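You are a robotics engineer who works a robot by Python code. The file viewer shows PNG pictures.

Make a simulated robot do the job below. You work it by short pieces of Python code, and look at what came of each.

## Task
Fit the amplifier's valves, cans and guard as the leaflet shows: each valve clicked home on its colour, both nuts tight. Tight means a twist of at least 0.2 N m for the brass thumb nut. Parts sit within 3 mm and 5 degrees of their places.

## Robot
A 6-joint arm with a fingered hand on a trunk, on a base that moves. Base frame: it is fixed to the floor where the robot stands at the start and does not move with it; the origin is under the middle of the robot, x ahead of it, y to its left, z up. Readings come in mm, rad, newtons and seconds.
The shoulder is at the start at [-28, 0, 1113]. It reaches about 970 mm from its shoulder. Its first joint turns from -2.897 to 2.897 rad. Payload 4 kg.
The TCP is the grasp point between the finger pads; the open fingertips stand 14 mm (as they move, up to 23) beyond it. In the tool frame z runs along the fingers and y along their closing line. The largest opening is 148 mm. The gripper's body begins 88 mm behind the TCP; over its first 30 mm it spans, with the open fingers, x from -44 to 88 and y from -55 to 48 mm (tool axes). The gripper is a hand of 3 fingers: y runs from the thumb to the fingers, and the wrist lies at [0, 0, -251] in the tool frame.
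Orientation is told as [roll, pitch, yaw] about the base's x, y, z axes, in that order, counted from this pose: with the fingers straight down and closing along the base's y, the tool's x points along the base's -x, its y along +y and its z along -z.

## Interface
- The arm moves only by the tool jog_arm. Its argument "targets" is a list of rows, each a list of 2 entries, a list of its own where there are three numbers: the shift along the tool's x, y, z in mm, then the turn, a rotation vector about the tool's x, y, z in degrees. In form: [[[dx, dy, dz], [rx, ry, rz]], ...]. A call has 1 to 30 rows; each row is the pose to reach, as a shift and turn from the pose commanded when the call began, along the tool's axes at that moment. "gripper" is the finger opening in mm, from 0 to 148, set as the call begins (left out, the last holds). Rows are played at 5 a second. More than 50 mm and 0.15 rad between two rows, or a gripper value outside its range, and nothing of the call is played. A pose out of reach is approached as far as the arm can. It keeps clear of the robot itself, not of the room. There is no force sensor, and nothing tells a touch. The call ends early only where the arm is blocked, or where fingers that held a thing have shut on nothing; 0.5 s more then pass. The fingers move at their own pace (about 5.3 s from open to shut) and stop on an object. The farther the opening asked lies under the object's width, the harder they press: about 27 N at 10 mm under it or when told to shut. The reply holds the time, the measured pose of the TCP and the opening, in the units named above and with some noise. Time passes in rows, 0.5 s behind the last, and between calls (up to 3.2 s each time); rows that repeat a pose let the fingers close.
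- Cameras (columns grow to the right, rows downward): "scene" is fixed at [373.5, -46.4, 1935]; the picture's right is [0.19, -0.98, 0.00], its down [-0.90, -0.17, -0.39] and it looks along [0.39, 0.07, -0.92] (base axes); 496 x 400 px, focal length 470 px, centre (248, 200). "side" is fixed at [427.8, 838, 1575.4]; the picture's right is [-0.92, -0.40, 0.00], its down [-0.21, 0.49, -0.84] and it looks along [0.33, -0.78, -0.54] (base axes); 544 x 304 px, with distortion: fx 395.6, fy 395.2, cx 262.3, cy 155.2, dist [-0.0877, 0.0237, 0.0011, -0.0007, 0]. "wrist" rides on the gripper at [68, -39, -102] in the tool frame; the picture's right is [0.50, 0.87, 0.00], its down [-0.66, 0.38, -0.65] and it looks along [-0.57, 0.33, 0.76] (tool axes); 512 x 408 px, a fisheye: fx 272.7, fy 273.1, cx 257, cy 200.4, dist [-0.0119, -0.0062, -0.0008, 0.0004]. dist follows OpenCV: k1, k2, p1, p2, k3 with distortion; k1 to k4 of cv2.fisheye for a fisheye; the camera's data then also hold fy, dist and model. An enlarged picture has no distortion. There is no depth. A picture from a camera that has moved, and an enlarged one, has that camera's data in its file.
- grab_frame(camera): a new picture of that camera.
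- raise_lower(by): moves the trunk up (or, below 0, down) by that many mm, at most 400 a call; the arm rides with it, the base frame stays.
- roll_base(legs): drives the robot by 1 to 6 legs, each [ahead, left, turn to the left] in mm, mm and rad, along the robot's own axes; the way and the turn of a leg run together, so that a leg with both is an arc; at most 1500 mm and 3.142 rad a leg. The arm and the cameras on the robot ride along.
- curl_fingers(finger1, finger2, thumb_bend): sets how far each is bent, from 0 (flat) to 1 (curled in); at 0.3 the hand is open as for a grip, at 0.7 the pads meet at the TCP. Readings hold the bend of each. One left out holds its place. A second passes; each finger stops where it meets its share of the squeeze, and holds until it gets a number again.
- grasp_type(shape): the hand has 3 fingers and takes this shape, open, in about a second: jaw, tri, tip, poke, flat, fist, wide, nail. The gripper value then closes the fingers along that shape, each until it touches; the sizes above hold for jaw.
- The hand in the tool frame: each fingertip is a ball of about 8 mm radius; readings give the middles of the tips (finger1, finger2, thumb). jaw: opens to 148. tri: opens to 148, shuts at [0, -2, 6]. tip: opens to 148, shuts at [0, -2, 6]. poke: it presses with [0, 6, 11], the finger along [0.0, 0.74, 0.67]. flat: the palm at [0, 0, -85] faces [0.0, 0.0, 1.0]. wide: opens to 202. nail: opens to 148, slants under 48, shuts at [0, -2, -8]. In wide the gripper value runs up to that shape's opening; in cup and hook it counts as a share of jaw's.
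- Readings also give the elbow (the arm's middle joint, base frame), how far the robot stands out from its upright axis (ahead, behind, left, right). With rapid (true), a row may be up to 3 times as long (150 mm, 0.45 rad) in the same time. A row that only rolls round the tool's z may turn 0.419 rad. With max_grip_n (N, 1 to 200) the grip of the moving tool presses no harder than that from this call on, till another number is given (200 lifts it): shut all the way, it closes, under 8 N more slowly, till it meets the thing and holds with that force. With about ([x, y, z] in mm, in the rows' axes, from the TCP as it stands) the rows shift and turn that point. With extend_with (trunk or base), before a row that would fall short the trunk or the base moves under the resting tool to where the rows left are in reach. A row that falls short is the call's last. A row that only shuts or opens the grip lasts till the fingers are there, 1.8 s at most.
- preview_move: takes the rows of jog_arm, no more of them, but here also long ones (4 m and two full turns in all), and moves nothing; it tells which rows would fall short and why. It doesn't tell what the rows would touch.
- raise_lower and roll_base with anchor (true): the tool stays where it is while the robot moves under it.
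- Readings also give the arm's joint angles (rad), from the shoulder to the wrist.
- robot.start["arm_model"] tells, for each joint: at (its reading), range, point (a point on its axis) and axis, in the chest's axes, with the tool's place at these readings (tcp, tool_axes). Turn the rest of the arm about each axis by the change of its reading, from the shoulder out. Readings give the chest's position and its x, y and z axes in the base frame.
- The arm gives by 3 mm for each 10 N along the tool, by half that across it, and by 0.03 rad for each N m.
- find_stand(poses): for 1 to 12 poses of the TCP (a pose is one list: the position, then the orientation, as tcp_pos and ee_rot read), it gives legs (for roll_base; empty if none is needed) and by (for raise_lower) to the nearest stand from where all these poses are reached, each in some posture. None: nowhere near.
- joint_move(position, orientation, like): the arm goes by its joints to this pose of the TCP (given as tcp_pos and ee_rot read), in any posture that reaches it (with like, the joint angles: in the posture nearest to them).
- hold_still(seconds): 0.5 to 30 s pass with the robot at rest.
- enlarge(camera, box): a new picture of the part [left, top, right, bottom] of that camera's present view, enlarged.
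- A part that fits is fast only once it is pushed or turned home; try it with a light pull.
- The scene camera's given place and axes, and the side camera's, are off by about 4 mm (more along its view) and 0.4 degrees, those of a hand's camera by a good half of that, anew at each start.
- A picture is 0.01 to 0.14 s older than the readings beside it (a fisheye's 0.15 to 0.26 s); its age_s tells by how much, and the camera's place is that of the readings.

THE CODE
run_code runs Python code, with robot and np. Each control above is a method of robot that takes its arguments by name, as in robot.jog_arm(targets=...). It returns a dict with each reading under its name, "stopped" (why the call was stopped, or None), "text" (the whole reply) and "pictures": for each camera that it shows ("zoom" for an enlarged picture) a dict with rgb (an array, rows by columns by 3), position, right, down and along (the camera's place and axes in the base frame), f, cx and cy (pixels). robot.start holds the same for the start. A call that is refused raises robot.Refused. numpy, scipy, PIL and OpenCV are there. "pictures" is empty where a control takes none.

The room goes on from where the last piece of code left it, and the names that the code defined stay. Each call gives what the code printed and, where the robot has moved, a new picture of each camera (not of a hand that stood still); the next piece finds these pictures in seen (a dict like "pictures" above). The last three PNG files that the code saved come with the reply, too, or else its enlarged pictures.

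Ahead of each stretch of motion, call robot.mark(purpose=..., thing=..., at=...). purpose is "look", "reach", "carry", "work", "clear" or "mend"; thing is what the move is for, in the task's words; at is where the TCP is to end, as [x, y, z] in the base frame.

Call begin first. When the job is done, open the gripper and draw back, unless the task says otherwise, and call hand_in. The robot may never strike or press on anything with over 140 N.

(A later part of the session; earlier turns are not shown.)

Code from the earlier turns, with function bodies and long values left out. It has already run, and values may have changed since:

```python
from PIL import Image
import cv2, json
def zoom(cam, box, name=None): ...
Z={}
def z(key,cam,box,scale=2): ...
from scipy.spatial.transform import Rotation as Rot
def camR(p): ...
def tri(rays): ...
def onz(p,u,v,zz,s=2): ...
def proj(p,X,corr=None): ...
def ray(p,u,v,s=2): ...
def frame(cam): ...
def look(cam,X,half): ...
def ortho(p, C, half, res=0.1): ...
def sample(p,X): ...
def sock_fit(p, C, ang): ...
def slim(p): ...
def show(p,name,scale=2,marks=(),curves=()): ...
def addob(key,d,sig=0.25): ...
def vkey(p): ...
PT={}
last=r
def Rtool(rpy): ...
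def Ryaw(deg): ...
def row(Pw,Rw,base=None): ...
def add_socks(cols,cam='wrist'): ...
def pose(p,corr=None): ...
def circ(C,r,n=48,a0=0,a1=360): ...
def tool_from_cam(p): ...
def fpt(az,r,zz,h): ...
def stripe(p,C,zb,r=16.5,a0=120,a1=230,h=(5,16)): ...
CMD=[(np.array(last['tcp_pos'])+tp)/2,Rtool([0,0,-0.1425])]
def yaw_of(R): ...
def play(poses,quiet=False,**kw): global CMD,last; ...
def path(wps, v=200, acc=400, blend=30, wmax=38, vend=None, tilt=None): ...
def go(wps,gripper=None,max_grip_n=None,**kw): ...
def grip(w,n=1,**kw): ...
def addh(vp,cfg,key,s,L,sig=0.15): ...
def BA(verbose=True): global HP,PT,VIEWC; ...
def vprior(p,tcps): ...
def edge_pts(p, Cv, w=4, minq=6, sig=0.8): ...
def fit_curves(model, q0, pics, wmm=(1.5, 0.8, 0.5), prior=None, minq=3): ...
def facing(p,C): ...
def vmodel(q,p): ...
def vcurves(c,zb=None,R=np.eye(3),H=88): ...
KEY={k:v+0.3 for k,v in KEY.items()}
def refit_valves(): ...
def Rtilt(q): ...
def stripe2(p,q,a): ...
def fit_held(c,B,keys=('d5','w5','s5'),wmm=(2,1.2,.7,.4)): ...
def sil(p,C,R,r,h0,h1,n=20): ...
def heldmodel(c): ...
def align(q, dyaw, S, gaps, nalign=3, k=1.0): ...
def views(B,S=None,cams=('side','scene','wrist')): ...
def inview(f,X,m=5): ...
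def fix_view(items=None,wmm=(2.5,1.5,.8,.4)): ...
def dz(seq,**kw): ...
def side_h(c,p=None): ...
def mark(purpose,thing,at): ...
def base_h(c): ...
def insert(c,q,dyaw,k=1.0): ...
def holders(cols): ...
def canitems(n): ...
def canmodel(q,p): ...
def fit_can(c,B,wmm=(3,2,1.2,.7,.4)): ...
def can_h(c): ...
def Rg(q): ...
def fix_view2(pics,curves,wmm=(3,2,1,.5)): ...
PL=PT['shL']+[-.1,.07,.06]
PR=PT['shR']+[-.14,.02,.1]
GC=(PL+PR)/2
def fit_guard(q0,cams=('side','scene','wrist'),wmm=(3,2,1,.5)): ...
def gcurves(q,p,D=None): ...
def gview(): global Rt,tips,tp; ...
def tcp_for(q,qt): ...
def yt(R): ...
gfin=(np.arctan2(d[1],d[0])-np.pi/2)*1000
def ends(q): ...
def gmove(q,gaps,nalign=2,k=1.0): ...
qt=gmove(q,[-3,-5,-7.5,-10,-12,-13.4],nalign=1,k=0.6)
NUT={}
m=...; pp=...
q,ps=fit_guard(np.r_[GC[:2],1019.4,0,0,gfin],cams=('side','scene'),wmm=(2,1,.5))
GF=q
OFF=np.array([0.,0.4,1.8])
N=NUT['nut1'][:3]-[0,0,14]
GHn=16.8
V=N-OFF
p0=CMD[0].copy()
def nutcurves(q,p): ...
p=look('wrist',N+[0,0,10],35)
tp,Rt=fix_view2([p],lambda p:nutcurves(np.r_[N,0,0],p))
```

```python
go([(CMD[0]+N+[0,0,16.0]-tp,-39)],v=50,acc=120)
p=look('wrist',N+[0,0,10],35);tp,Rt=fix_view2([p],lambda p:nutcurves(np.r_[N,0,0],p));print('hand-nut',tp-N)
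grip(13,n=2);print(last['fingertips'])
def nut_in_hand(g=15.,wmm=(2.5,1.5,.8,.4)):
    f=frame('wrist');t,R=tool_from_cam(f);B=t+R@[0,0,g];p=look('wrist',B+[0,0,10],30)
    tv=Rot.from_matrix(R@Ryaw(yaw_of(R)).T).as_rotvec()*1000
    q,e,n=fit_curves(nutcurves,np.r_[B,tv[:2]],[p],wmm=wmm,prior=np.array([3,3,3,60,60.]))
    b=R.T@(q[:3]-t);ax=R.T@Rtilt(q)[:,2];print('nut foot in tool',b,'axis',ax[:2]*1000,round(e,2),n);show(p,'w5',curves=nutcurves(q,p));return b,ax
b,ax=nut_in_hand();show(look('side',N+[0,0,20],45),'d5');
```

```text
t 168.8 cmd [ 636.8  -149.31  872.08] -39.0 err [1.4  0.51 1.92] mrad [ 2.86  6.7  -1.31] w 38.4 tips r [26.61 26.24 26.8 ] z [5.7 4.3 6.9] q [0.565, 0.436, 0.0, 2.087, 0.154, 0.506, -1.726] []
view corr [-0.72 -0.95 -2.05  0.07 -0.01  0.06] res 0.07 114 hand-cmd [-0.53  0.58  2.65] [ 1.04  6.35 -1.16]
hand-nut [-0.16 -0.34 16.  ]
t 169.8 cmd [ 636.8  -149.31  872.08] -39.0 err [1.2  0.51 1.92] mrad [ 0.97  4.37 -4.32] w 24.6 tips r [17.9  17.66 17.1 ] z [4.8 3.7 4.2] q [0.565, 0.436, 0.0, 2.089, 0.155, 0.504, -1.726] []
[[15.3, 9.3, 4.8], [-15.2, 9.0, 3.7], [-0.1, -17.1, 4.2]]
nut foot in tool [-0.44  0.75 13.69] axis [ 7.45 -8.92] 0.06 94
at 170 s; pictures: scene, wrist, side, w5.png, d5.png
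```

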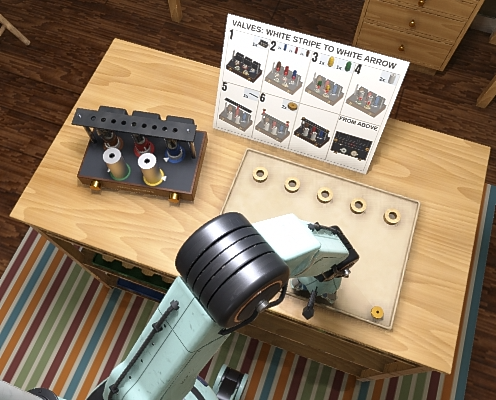

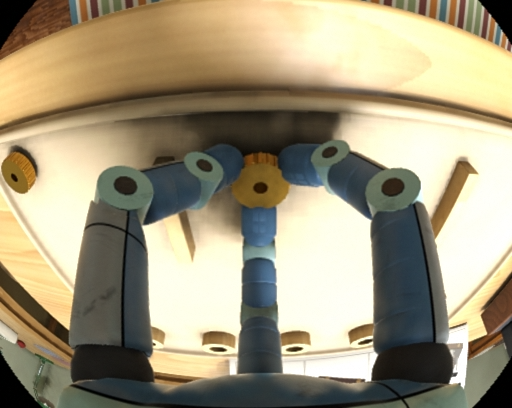

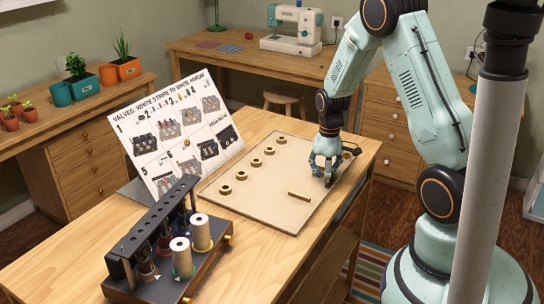

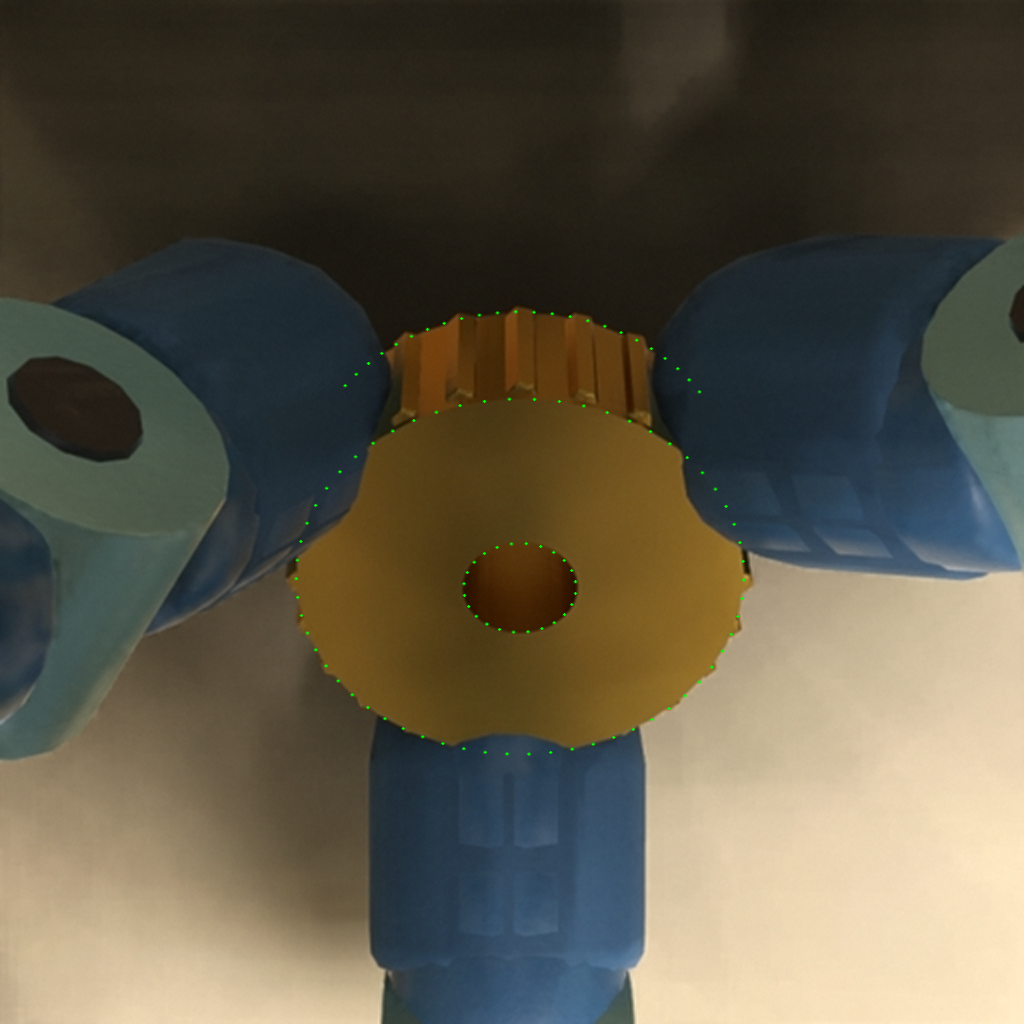

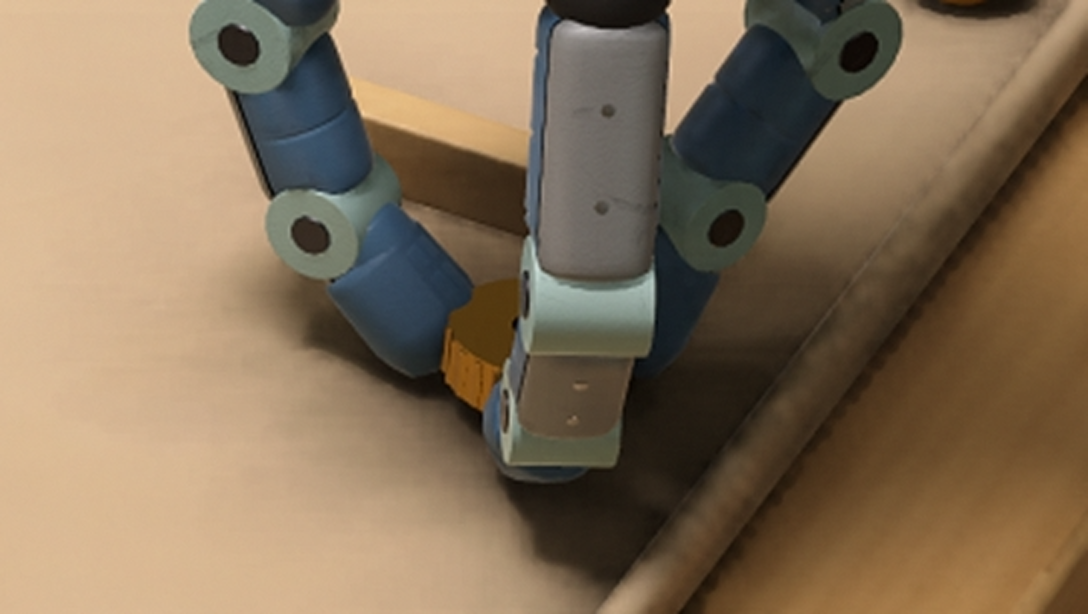

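```python
STL=PL+[0,0,13.45];STR=PR+[0,0,13.4];ST=STL
OFF=np.array([0.7,0.,0.5]);ps=100
P=ST+[0,0,6]-Ryaw(ps)@b-OFF;p0=CMD[0].copy()
mark('carry','brass thumb nut',P-[0,0,7])
go([(p0+[0,0,100],-35),([800,250,1080],55),([P[0],P[1],1080],ps),(P,ps)],blend=[70,80,28],v=190,acc=300,vend=120)
print(last['joint angles'])
def fix_amp():
    f=frame('wrist');pics=[]
    for X,h in [(GF[:3]+Rg(GF)@[x,0,0],45) for x in(-125,-60,0,60,125)]:
        if inview(f,X,0) and np.linalg.norm(X-CMD[0])<200: p=look('wrist',X,h);p['kind']='g';pics.append(p)
    for c in KEY:
        C=PT['sock_'+c]+[0,0,-15.3]
        if inview(f,C,0): p=look('wrist',C,33);p['kind']=c;pics.append(p)
    def cv(p):
        if p['kind']=='g': return gcurves(GF,p)
        C=PT['sock_'+p['kind']]+[0,0,-15.3];a=facing(p,C);return [circ(C,25.1,60,a-100,a+100)]
    return fix_view2(pics,cv)
def nut_now(B,wmm=(2,1.2,.7,.4),fix=True):
    if fix: fix_amp()
    pp=[look('side',B+[0,0,8],40),look('scene',B+[0,0,8],55),look('wrist',B+[0,0,8],30)]
    q,e,n=fit_curves(nutcurves,np.r_[B,0,0],pp,wmm=wmm,prior=np.array([3,3,3,60,60.]),minq=2)
    print('nut foot - stud top',q[:3]-ST,'tilt',q[3:],round(e,2),n)
    for p,k in zip(pp,('d5','s5','w5')): show(p,k,curves=nutcurves(q,p)+(gcurves(GF,p) if k=='w5' else []),marks=[ST])
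    return q
tp,Rt=fix_amp();b,ax=nut_in_hand(13.7);print('by wrist',tp+Rt@b-ST);q=nut_now(tp+Rt@b,fix=False)
```

```text
t 175.5 cmd [ 883.85  448.25 1047.07] 100.0 err [2.15 0.75 0.33] mrad [3.94 0.7  0.67] w 24.5 tips r [18.92 17.66 17.1 ] z [4.9 3.7 4.2] q [-0.684, 0.756, 0.0, 0.89, -0.089, 1.384, -2.765] []
[-0.684, 0.756, 0.0, 0.89, -0.089, 1.384, -2.765]
view corr [ 0.43 -0.09 -0.04  0.55  2.31  0.66] res 0.02 282 hand-cmd [1.14 0.79 0.87] [1.21 3.88 2.6 ]
nut foot in tool [-0.55  0.67 13.82] axis [11.01 -8.06] 0.05 93
by wrist [0.45 0.93 6.24]
nut foot - stud top [0.91 0.79 6.84] tilt [14.14 19.27] 0.1 223
at 175 s; pictures: scene, wrist, side, d5.png, s5.png, w5.png
```

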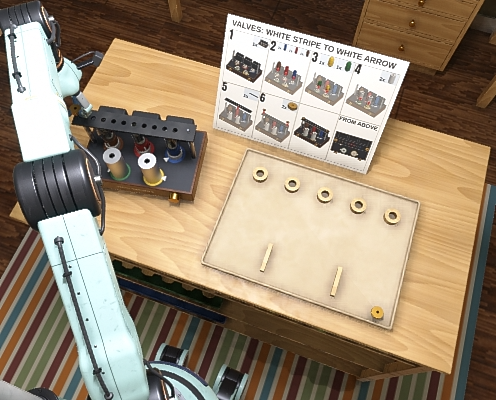

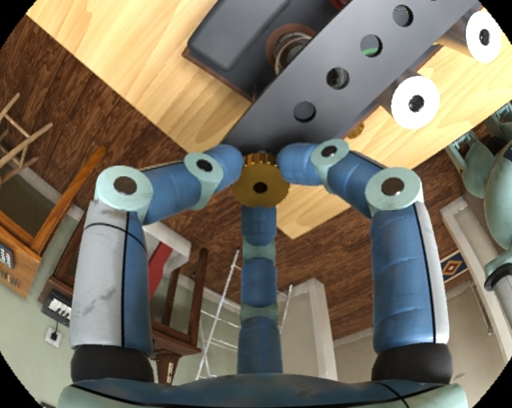

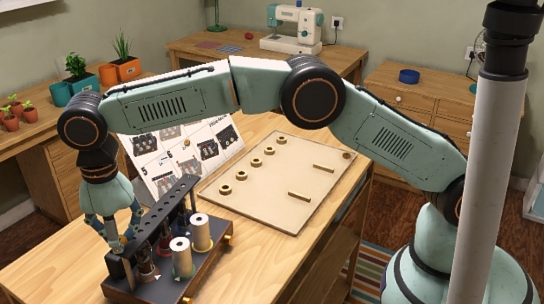

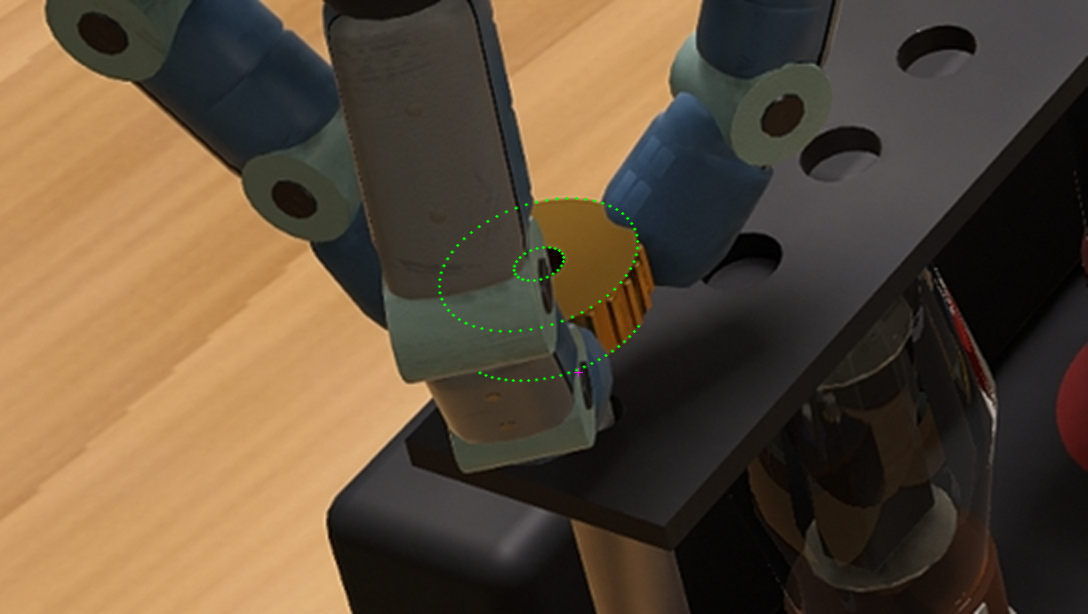

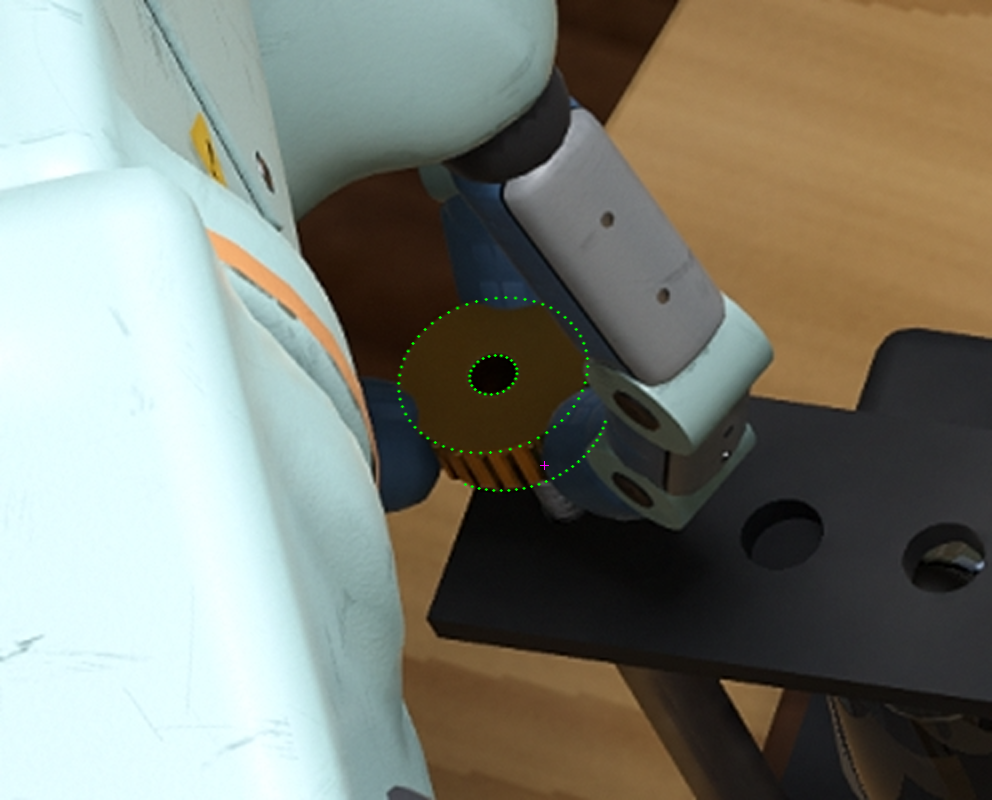

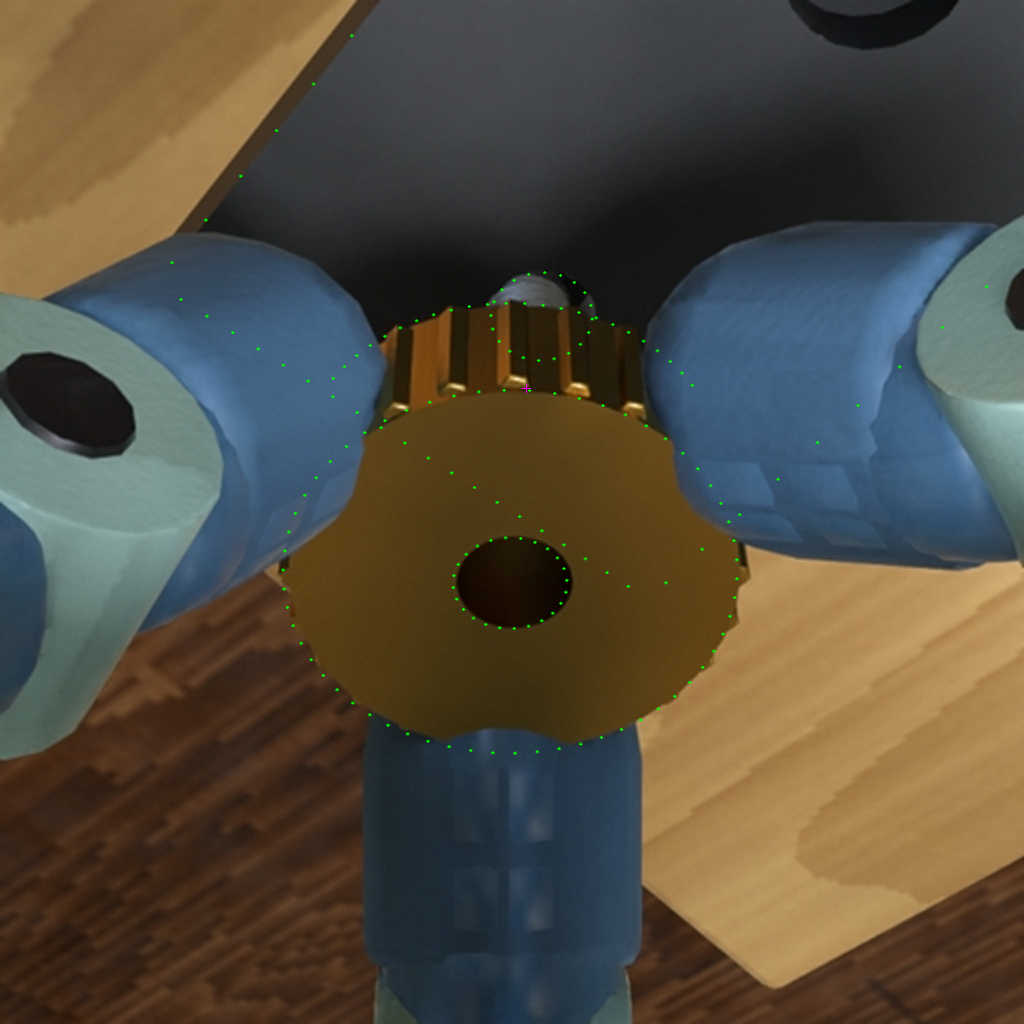

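```python
qq=np.r_[ST+[.65,.75,6.6],0,0]
play(align(qq,0,ST,[5,3,1.5,0,-1.3,-2.5],nalign=2))
tp,Rt=fix_amp();b,ax=nut_in_hand(13.7);print('by wrist',tp+Rt@b-ST);q=nut_now(tp+Rt@b,fix=False)
```

```text
t 177.0 cmd [ 883.2   447.5  1037.97] 100.0 err [1.4  1.6  0.83] mrad [3.94 0.7  0.67] w 24.5 tips r [18.92 17.66 17.1 ] z [4.9 3.7 4.2] q [-0.682, 0.754, 0.0, 0.92, -0.089, 1.356, -2.763] []
view corr [ 0.22 -0.91 -0.17 -0.38  2.22  1.56] res 0.03 295 hand-cmd [0.45 0.75 0.61] [0.54 2.69 2.06]
nut foot in tool [-0.47  0.64 13.74] axis [10.76 -8.53] 0.05 98
by wrist [-0.83  0.06 -3.03]
nut foot - stud top [-0.37 -0.35 -2.49] tilt [2.36 7.77] 0.1 225
at 177 s; pictures: scene, wrist, side, d5.png, s5.png, w5.png
```

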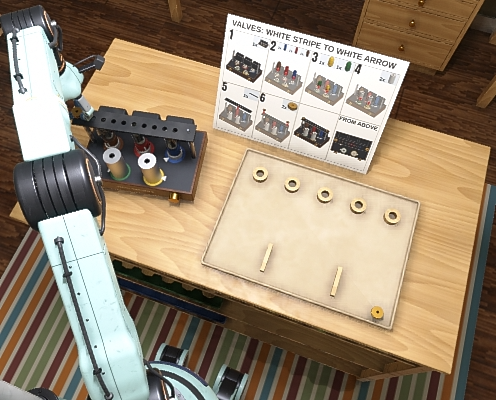

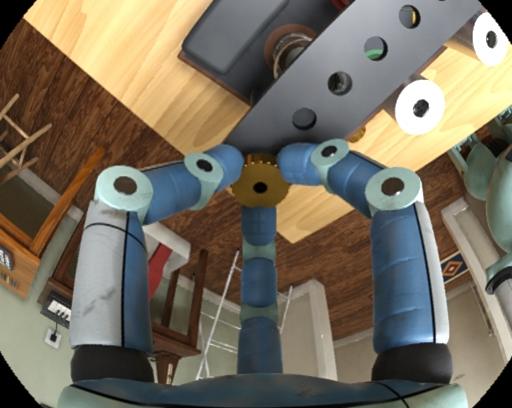

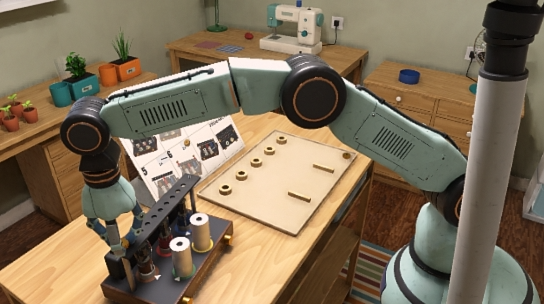

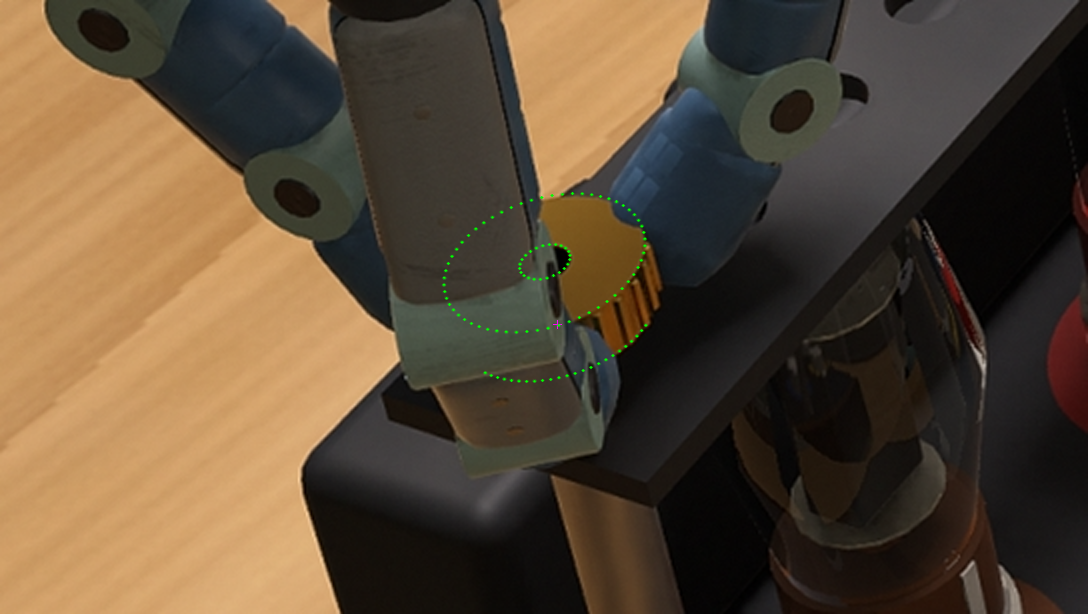

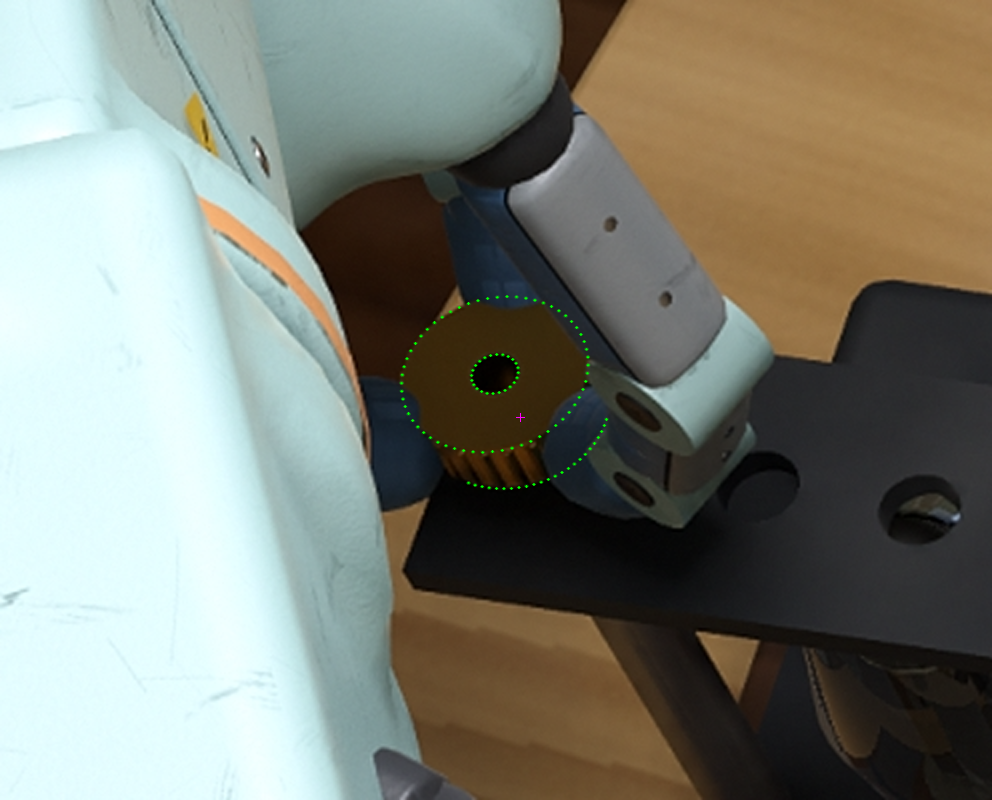

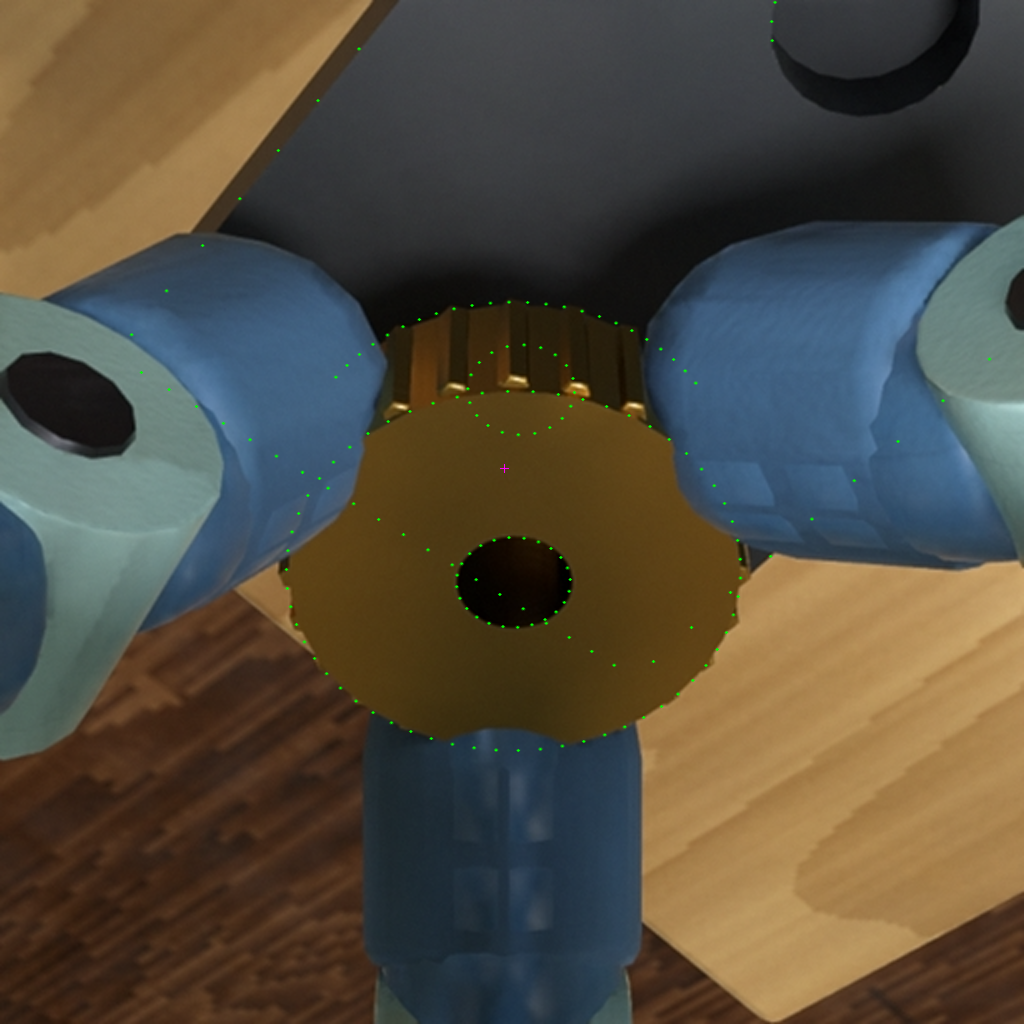

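```python
bn=np.array([-0.4,0.55,13.7]);A=CMD[0]+CMD[1]@bn+[.4,.2,0];PSI=[100.]
def screw(dpsi,dzz,step=17.,pre=0.,**kw):
    global A
    n=max(2,int(np.ceil(abs(dpsi)/step))+1)
    w=np.ones(n);w[0]=w[-1]=.5;s=np.cumsum(w)/w.sum()
    ps=[(A+[0,0,pre*min(1,(i+1)/2)+dzz*a]-Ryaw(PSI[0]+dpsi*a)@bn,Ryaw(PSI[0]+dpsi*a)) for i,a in enumerate(s)]
    r=play(ps,**kw);A=A+[0,0,pre+dzz];PSI[0]+=dpsi
    ft=np.array(r['fingertips']);az=np.radians([30,150,-90]);print('psi',PSI[0],'aim gap',round(A[2]+.5-ST[2],2),'tips sideways',-ft[:,0]*np.sin(az)+ft[:,1]*np.cos(az))
    return r
def nut_check():
    global tp,Rt,b,q
    tp,Rt=fix_amp();b,ax=nut_in_hand(bn[2]);print('by wrist',tp+Rt@b-ST);q=nut_now(tp+Rt@b,fix=False)
mark('work','brass thumb nut',ST+[0,0,-8.5+15])
try: screw(-100,-0.8,pre=-2.2)
except robot.Refused as e: print(e);screw(-100,-0.8,pre=-2.2,step=8.3)
nut_check()
```

```text
t 178.8 cmd [ 882.59  447.44 1034.97] 0.0 err [1.11 0.66 0.63] mrad [-0. -1. -1.] w 25.0 tips r [17.6  17.67 17.4 ] z [3.5 3.3 2.9] q [-0.684, 0.75, 0.0, 0.934, -0.094, 1.344, -1.012] []
psi 0.0 aim gap -6.11 tips sideways [ 0.47  0.61 -0.1 ]
view corr [ -4.11  -0.66  -0.02  -0.92  31.9  -34.94] res 0.02 502 hand-cmd [0.55 0.82 0.85] [ 1.02 -2.35 47.65]
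nut foot in tool [-0.48  0.24 12.88] axis [-5.86  4.81] 0.07 93
by wrist [-0.1  -0.01 -4.94]
nut foot - stud top [-0.14  0.15 -4.79] tilt [8.18 5.52] 0.09 225
at 179 s; pictures: scene, wrist, side, d5.png, s5.png, w5.png
```

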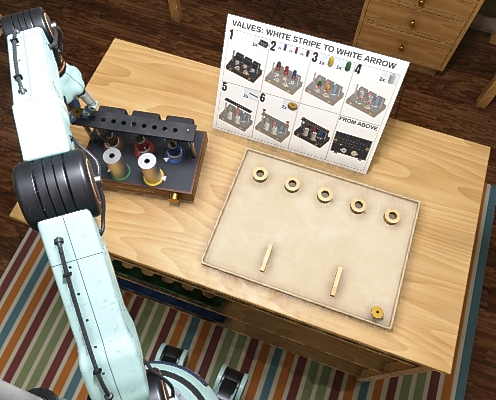

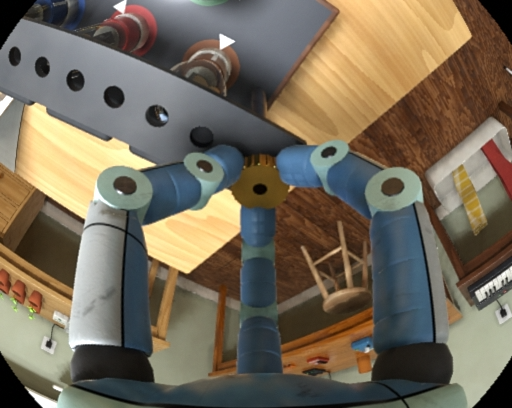

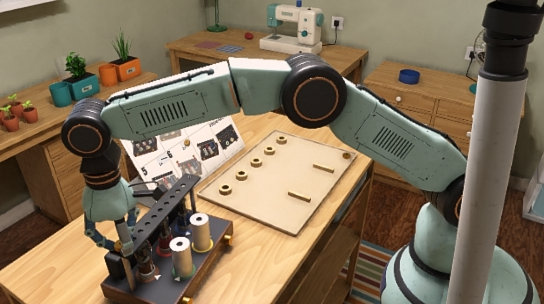

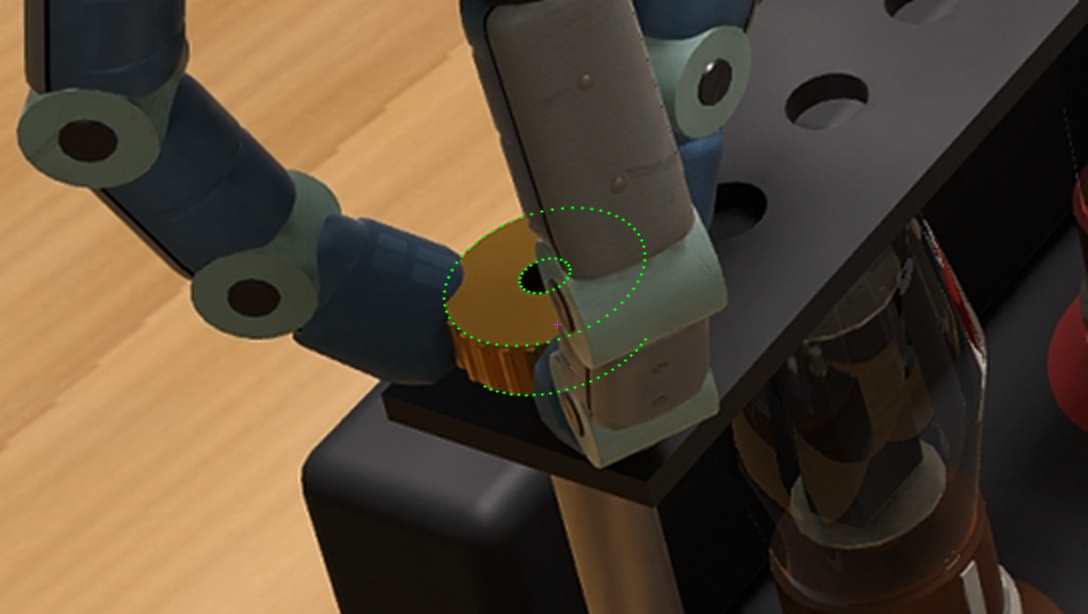

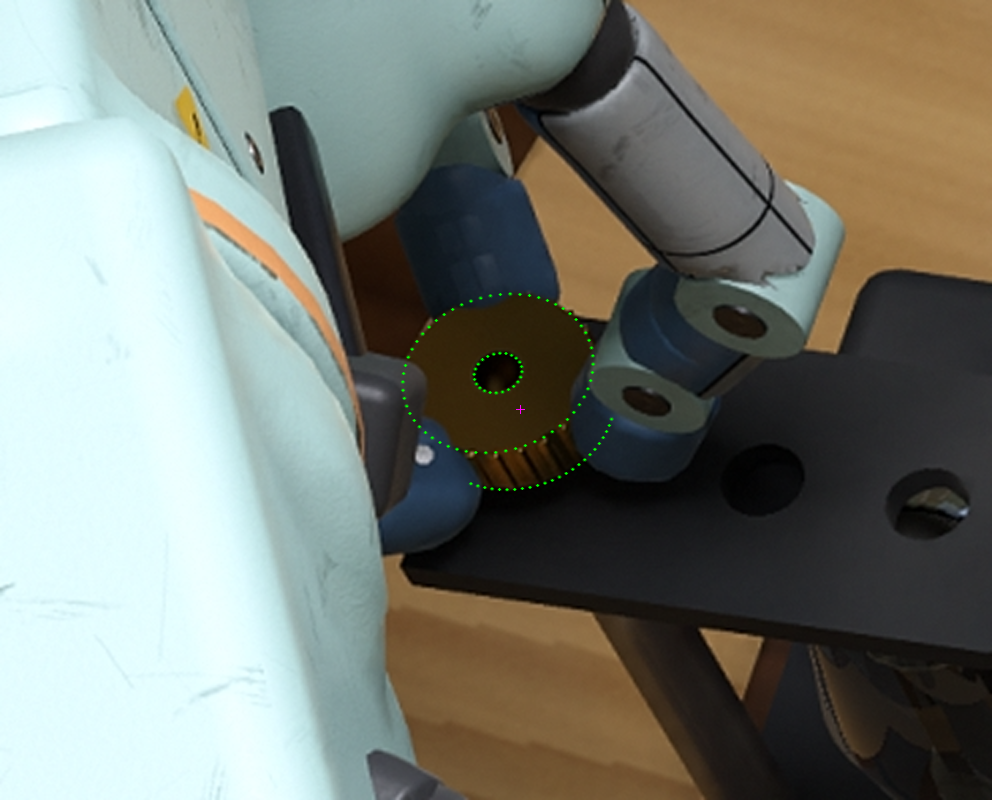

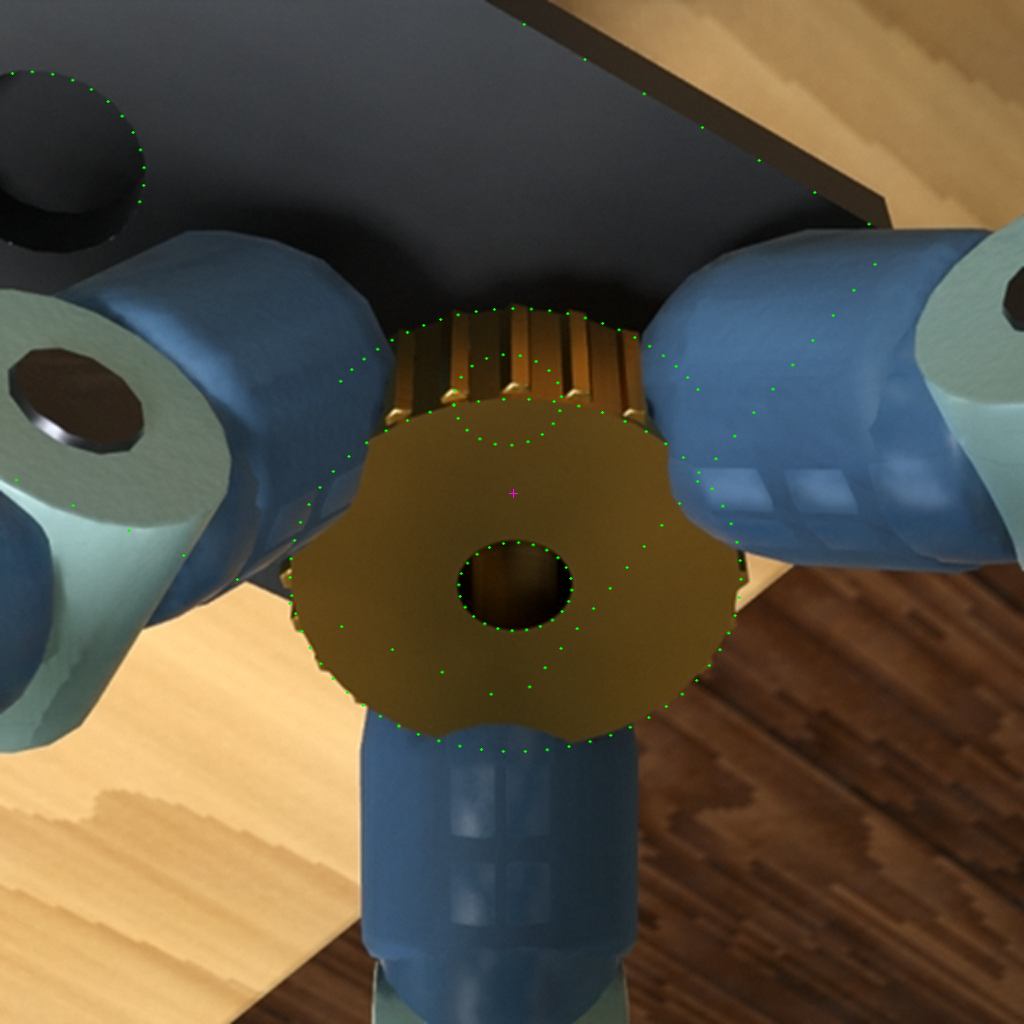

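```python
bn=np.array([-0.35,0.35,13.7])
screw(-220,-0.6);nut_check()
```

```text
t 182.0 cmd [ 883.48  448.04 1034.37] 140.0 err [0.52 1.56 0.93] mrad [ 0.    0.   -1.46] w 25.3 tips r [18.11 17.03 17.4 ] z [4.3 3.8 2.9] q [-0.682, 0.757, 0.0, 0.923, -0.091, 1.351, 2.824] []
psi -220.0 aim gap -6.71 tips sideways [-0.86 -0.1  -0.1 ]
view corr [ 0.32 -1.07  0.52 -0.95  7.19 -4.62] res 0.04 498 hand-cmd [0.39 0.55 0.46] [-1.49  2.54  7.39]
nut foot in tool [-0.29  0.39 12.86] axis [-3.01  4.55] 0.05 97
by wrist [-0.37 -0.1  -5.91]
nut foot - stud top [-0.09  0.03 -5.34] tilt [-2.51  7.93] 0.07 254
at 182 s; pictures: scene, wrist, side, d5.png, s5.png, w5.png
```

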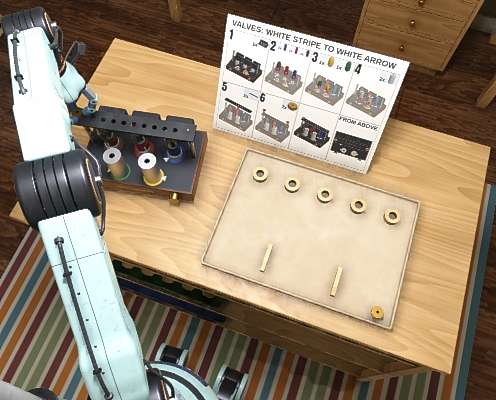

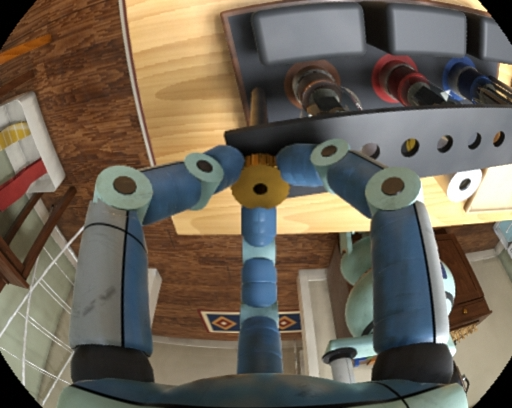

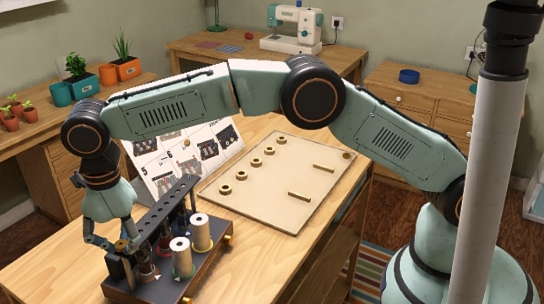

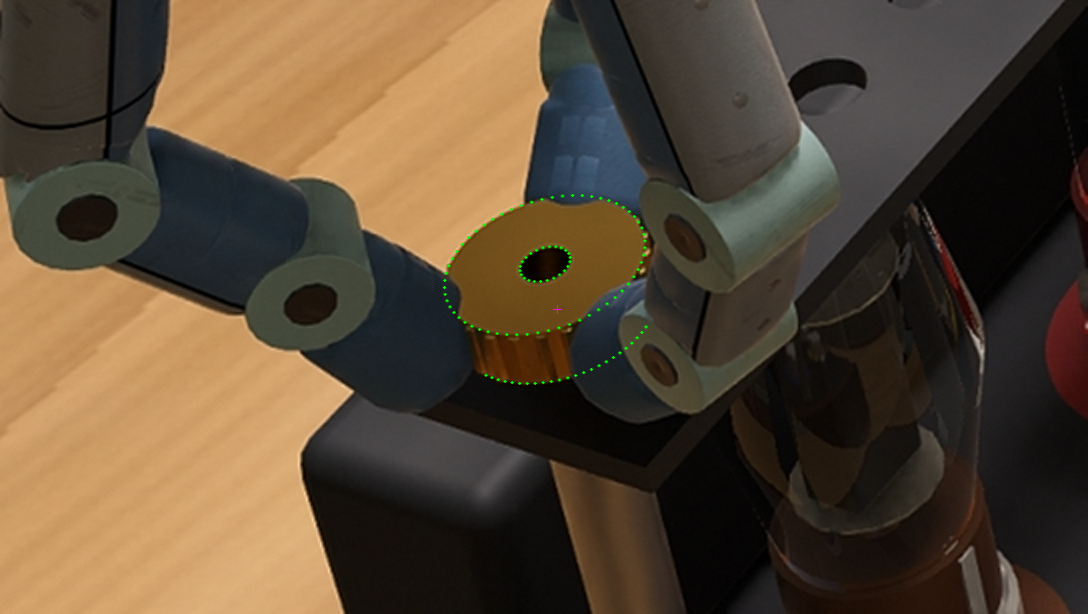

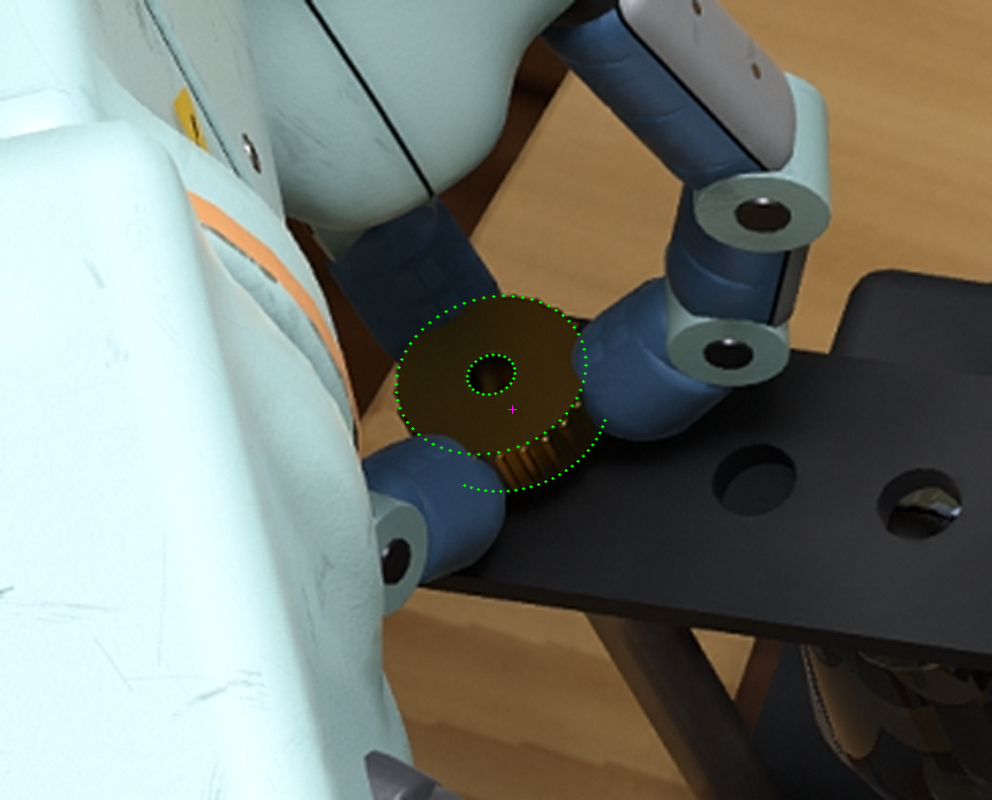

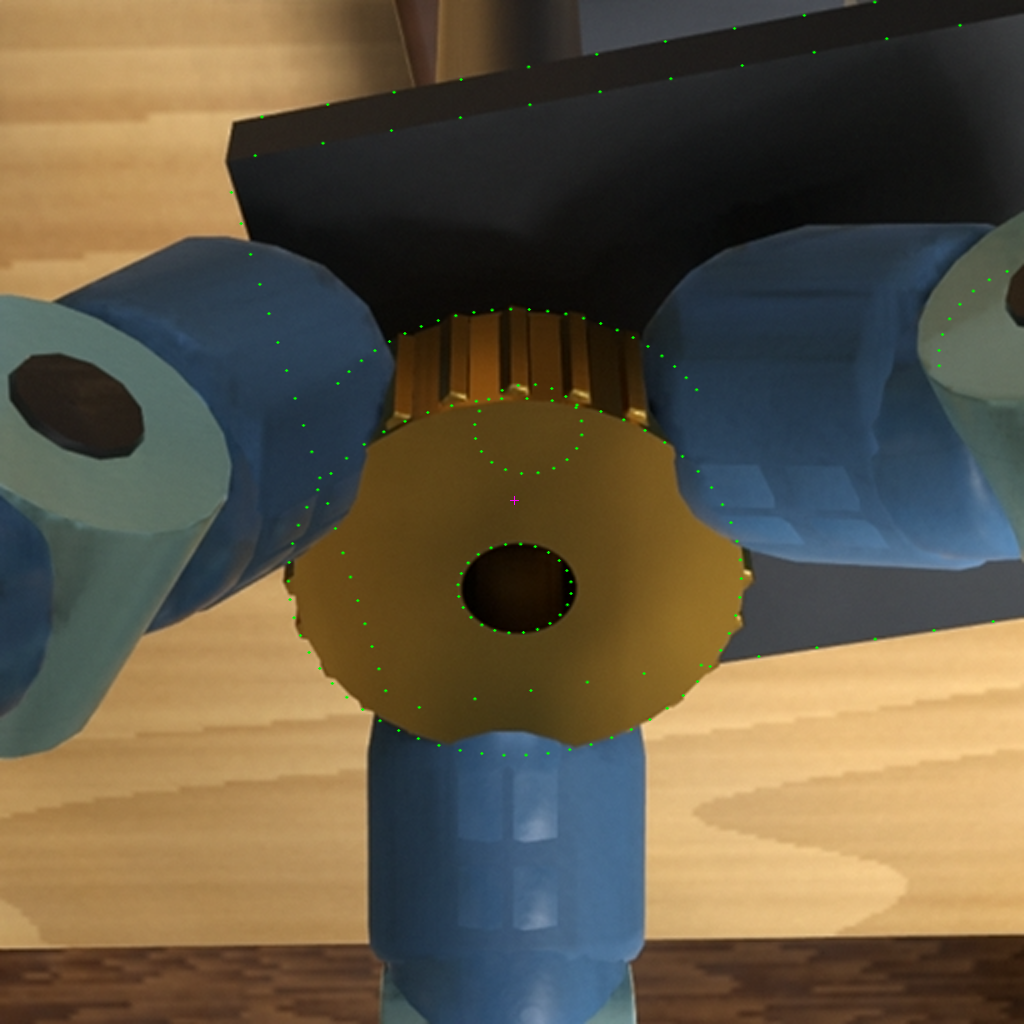

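```python
import inspect
nut_check()
```

```text
view corr [ 0.33 -1.04  0.48 -0.81  7.   -4.71] res 0.04 504 hand-cmd [0.41 0.56 0.5 ] [-1.31  2.36  7.33]
nut foot in tool [-0.41  0.46 12.96] axis [0.36 3.71] 0.04 88
by wrist [-0.48 -0.06 -5.96]
nut foot - stud top [-0.06 -0.01 -5.35] tilt [-3.87  6.85] 0.08 257
at 182 s; pictures: d5.png, s5.png, w5.png
```

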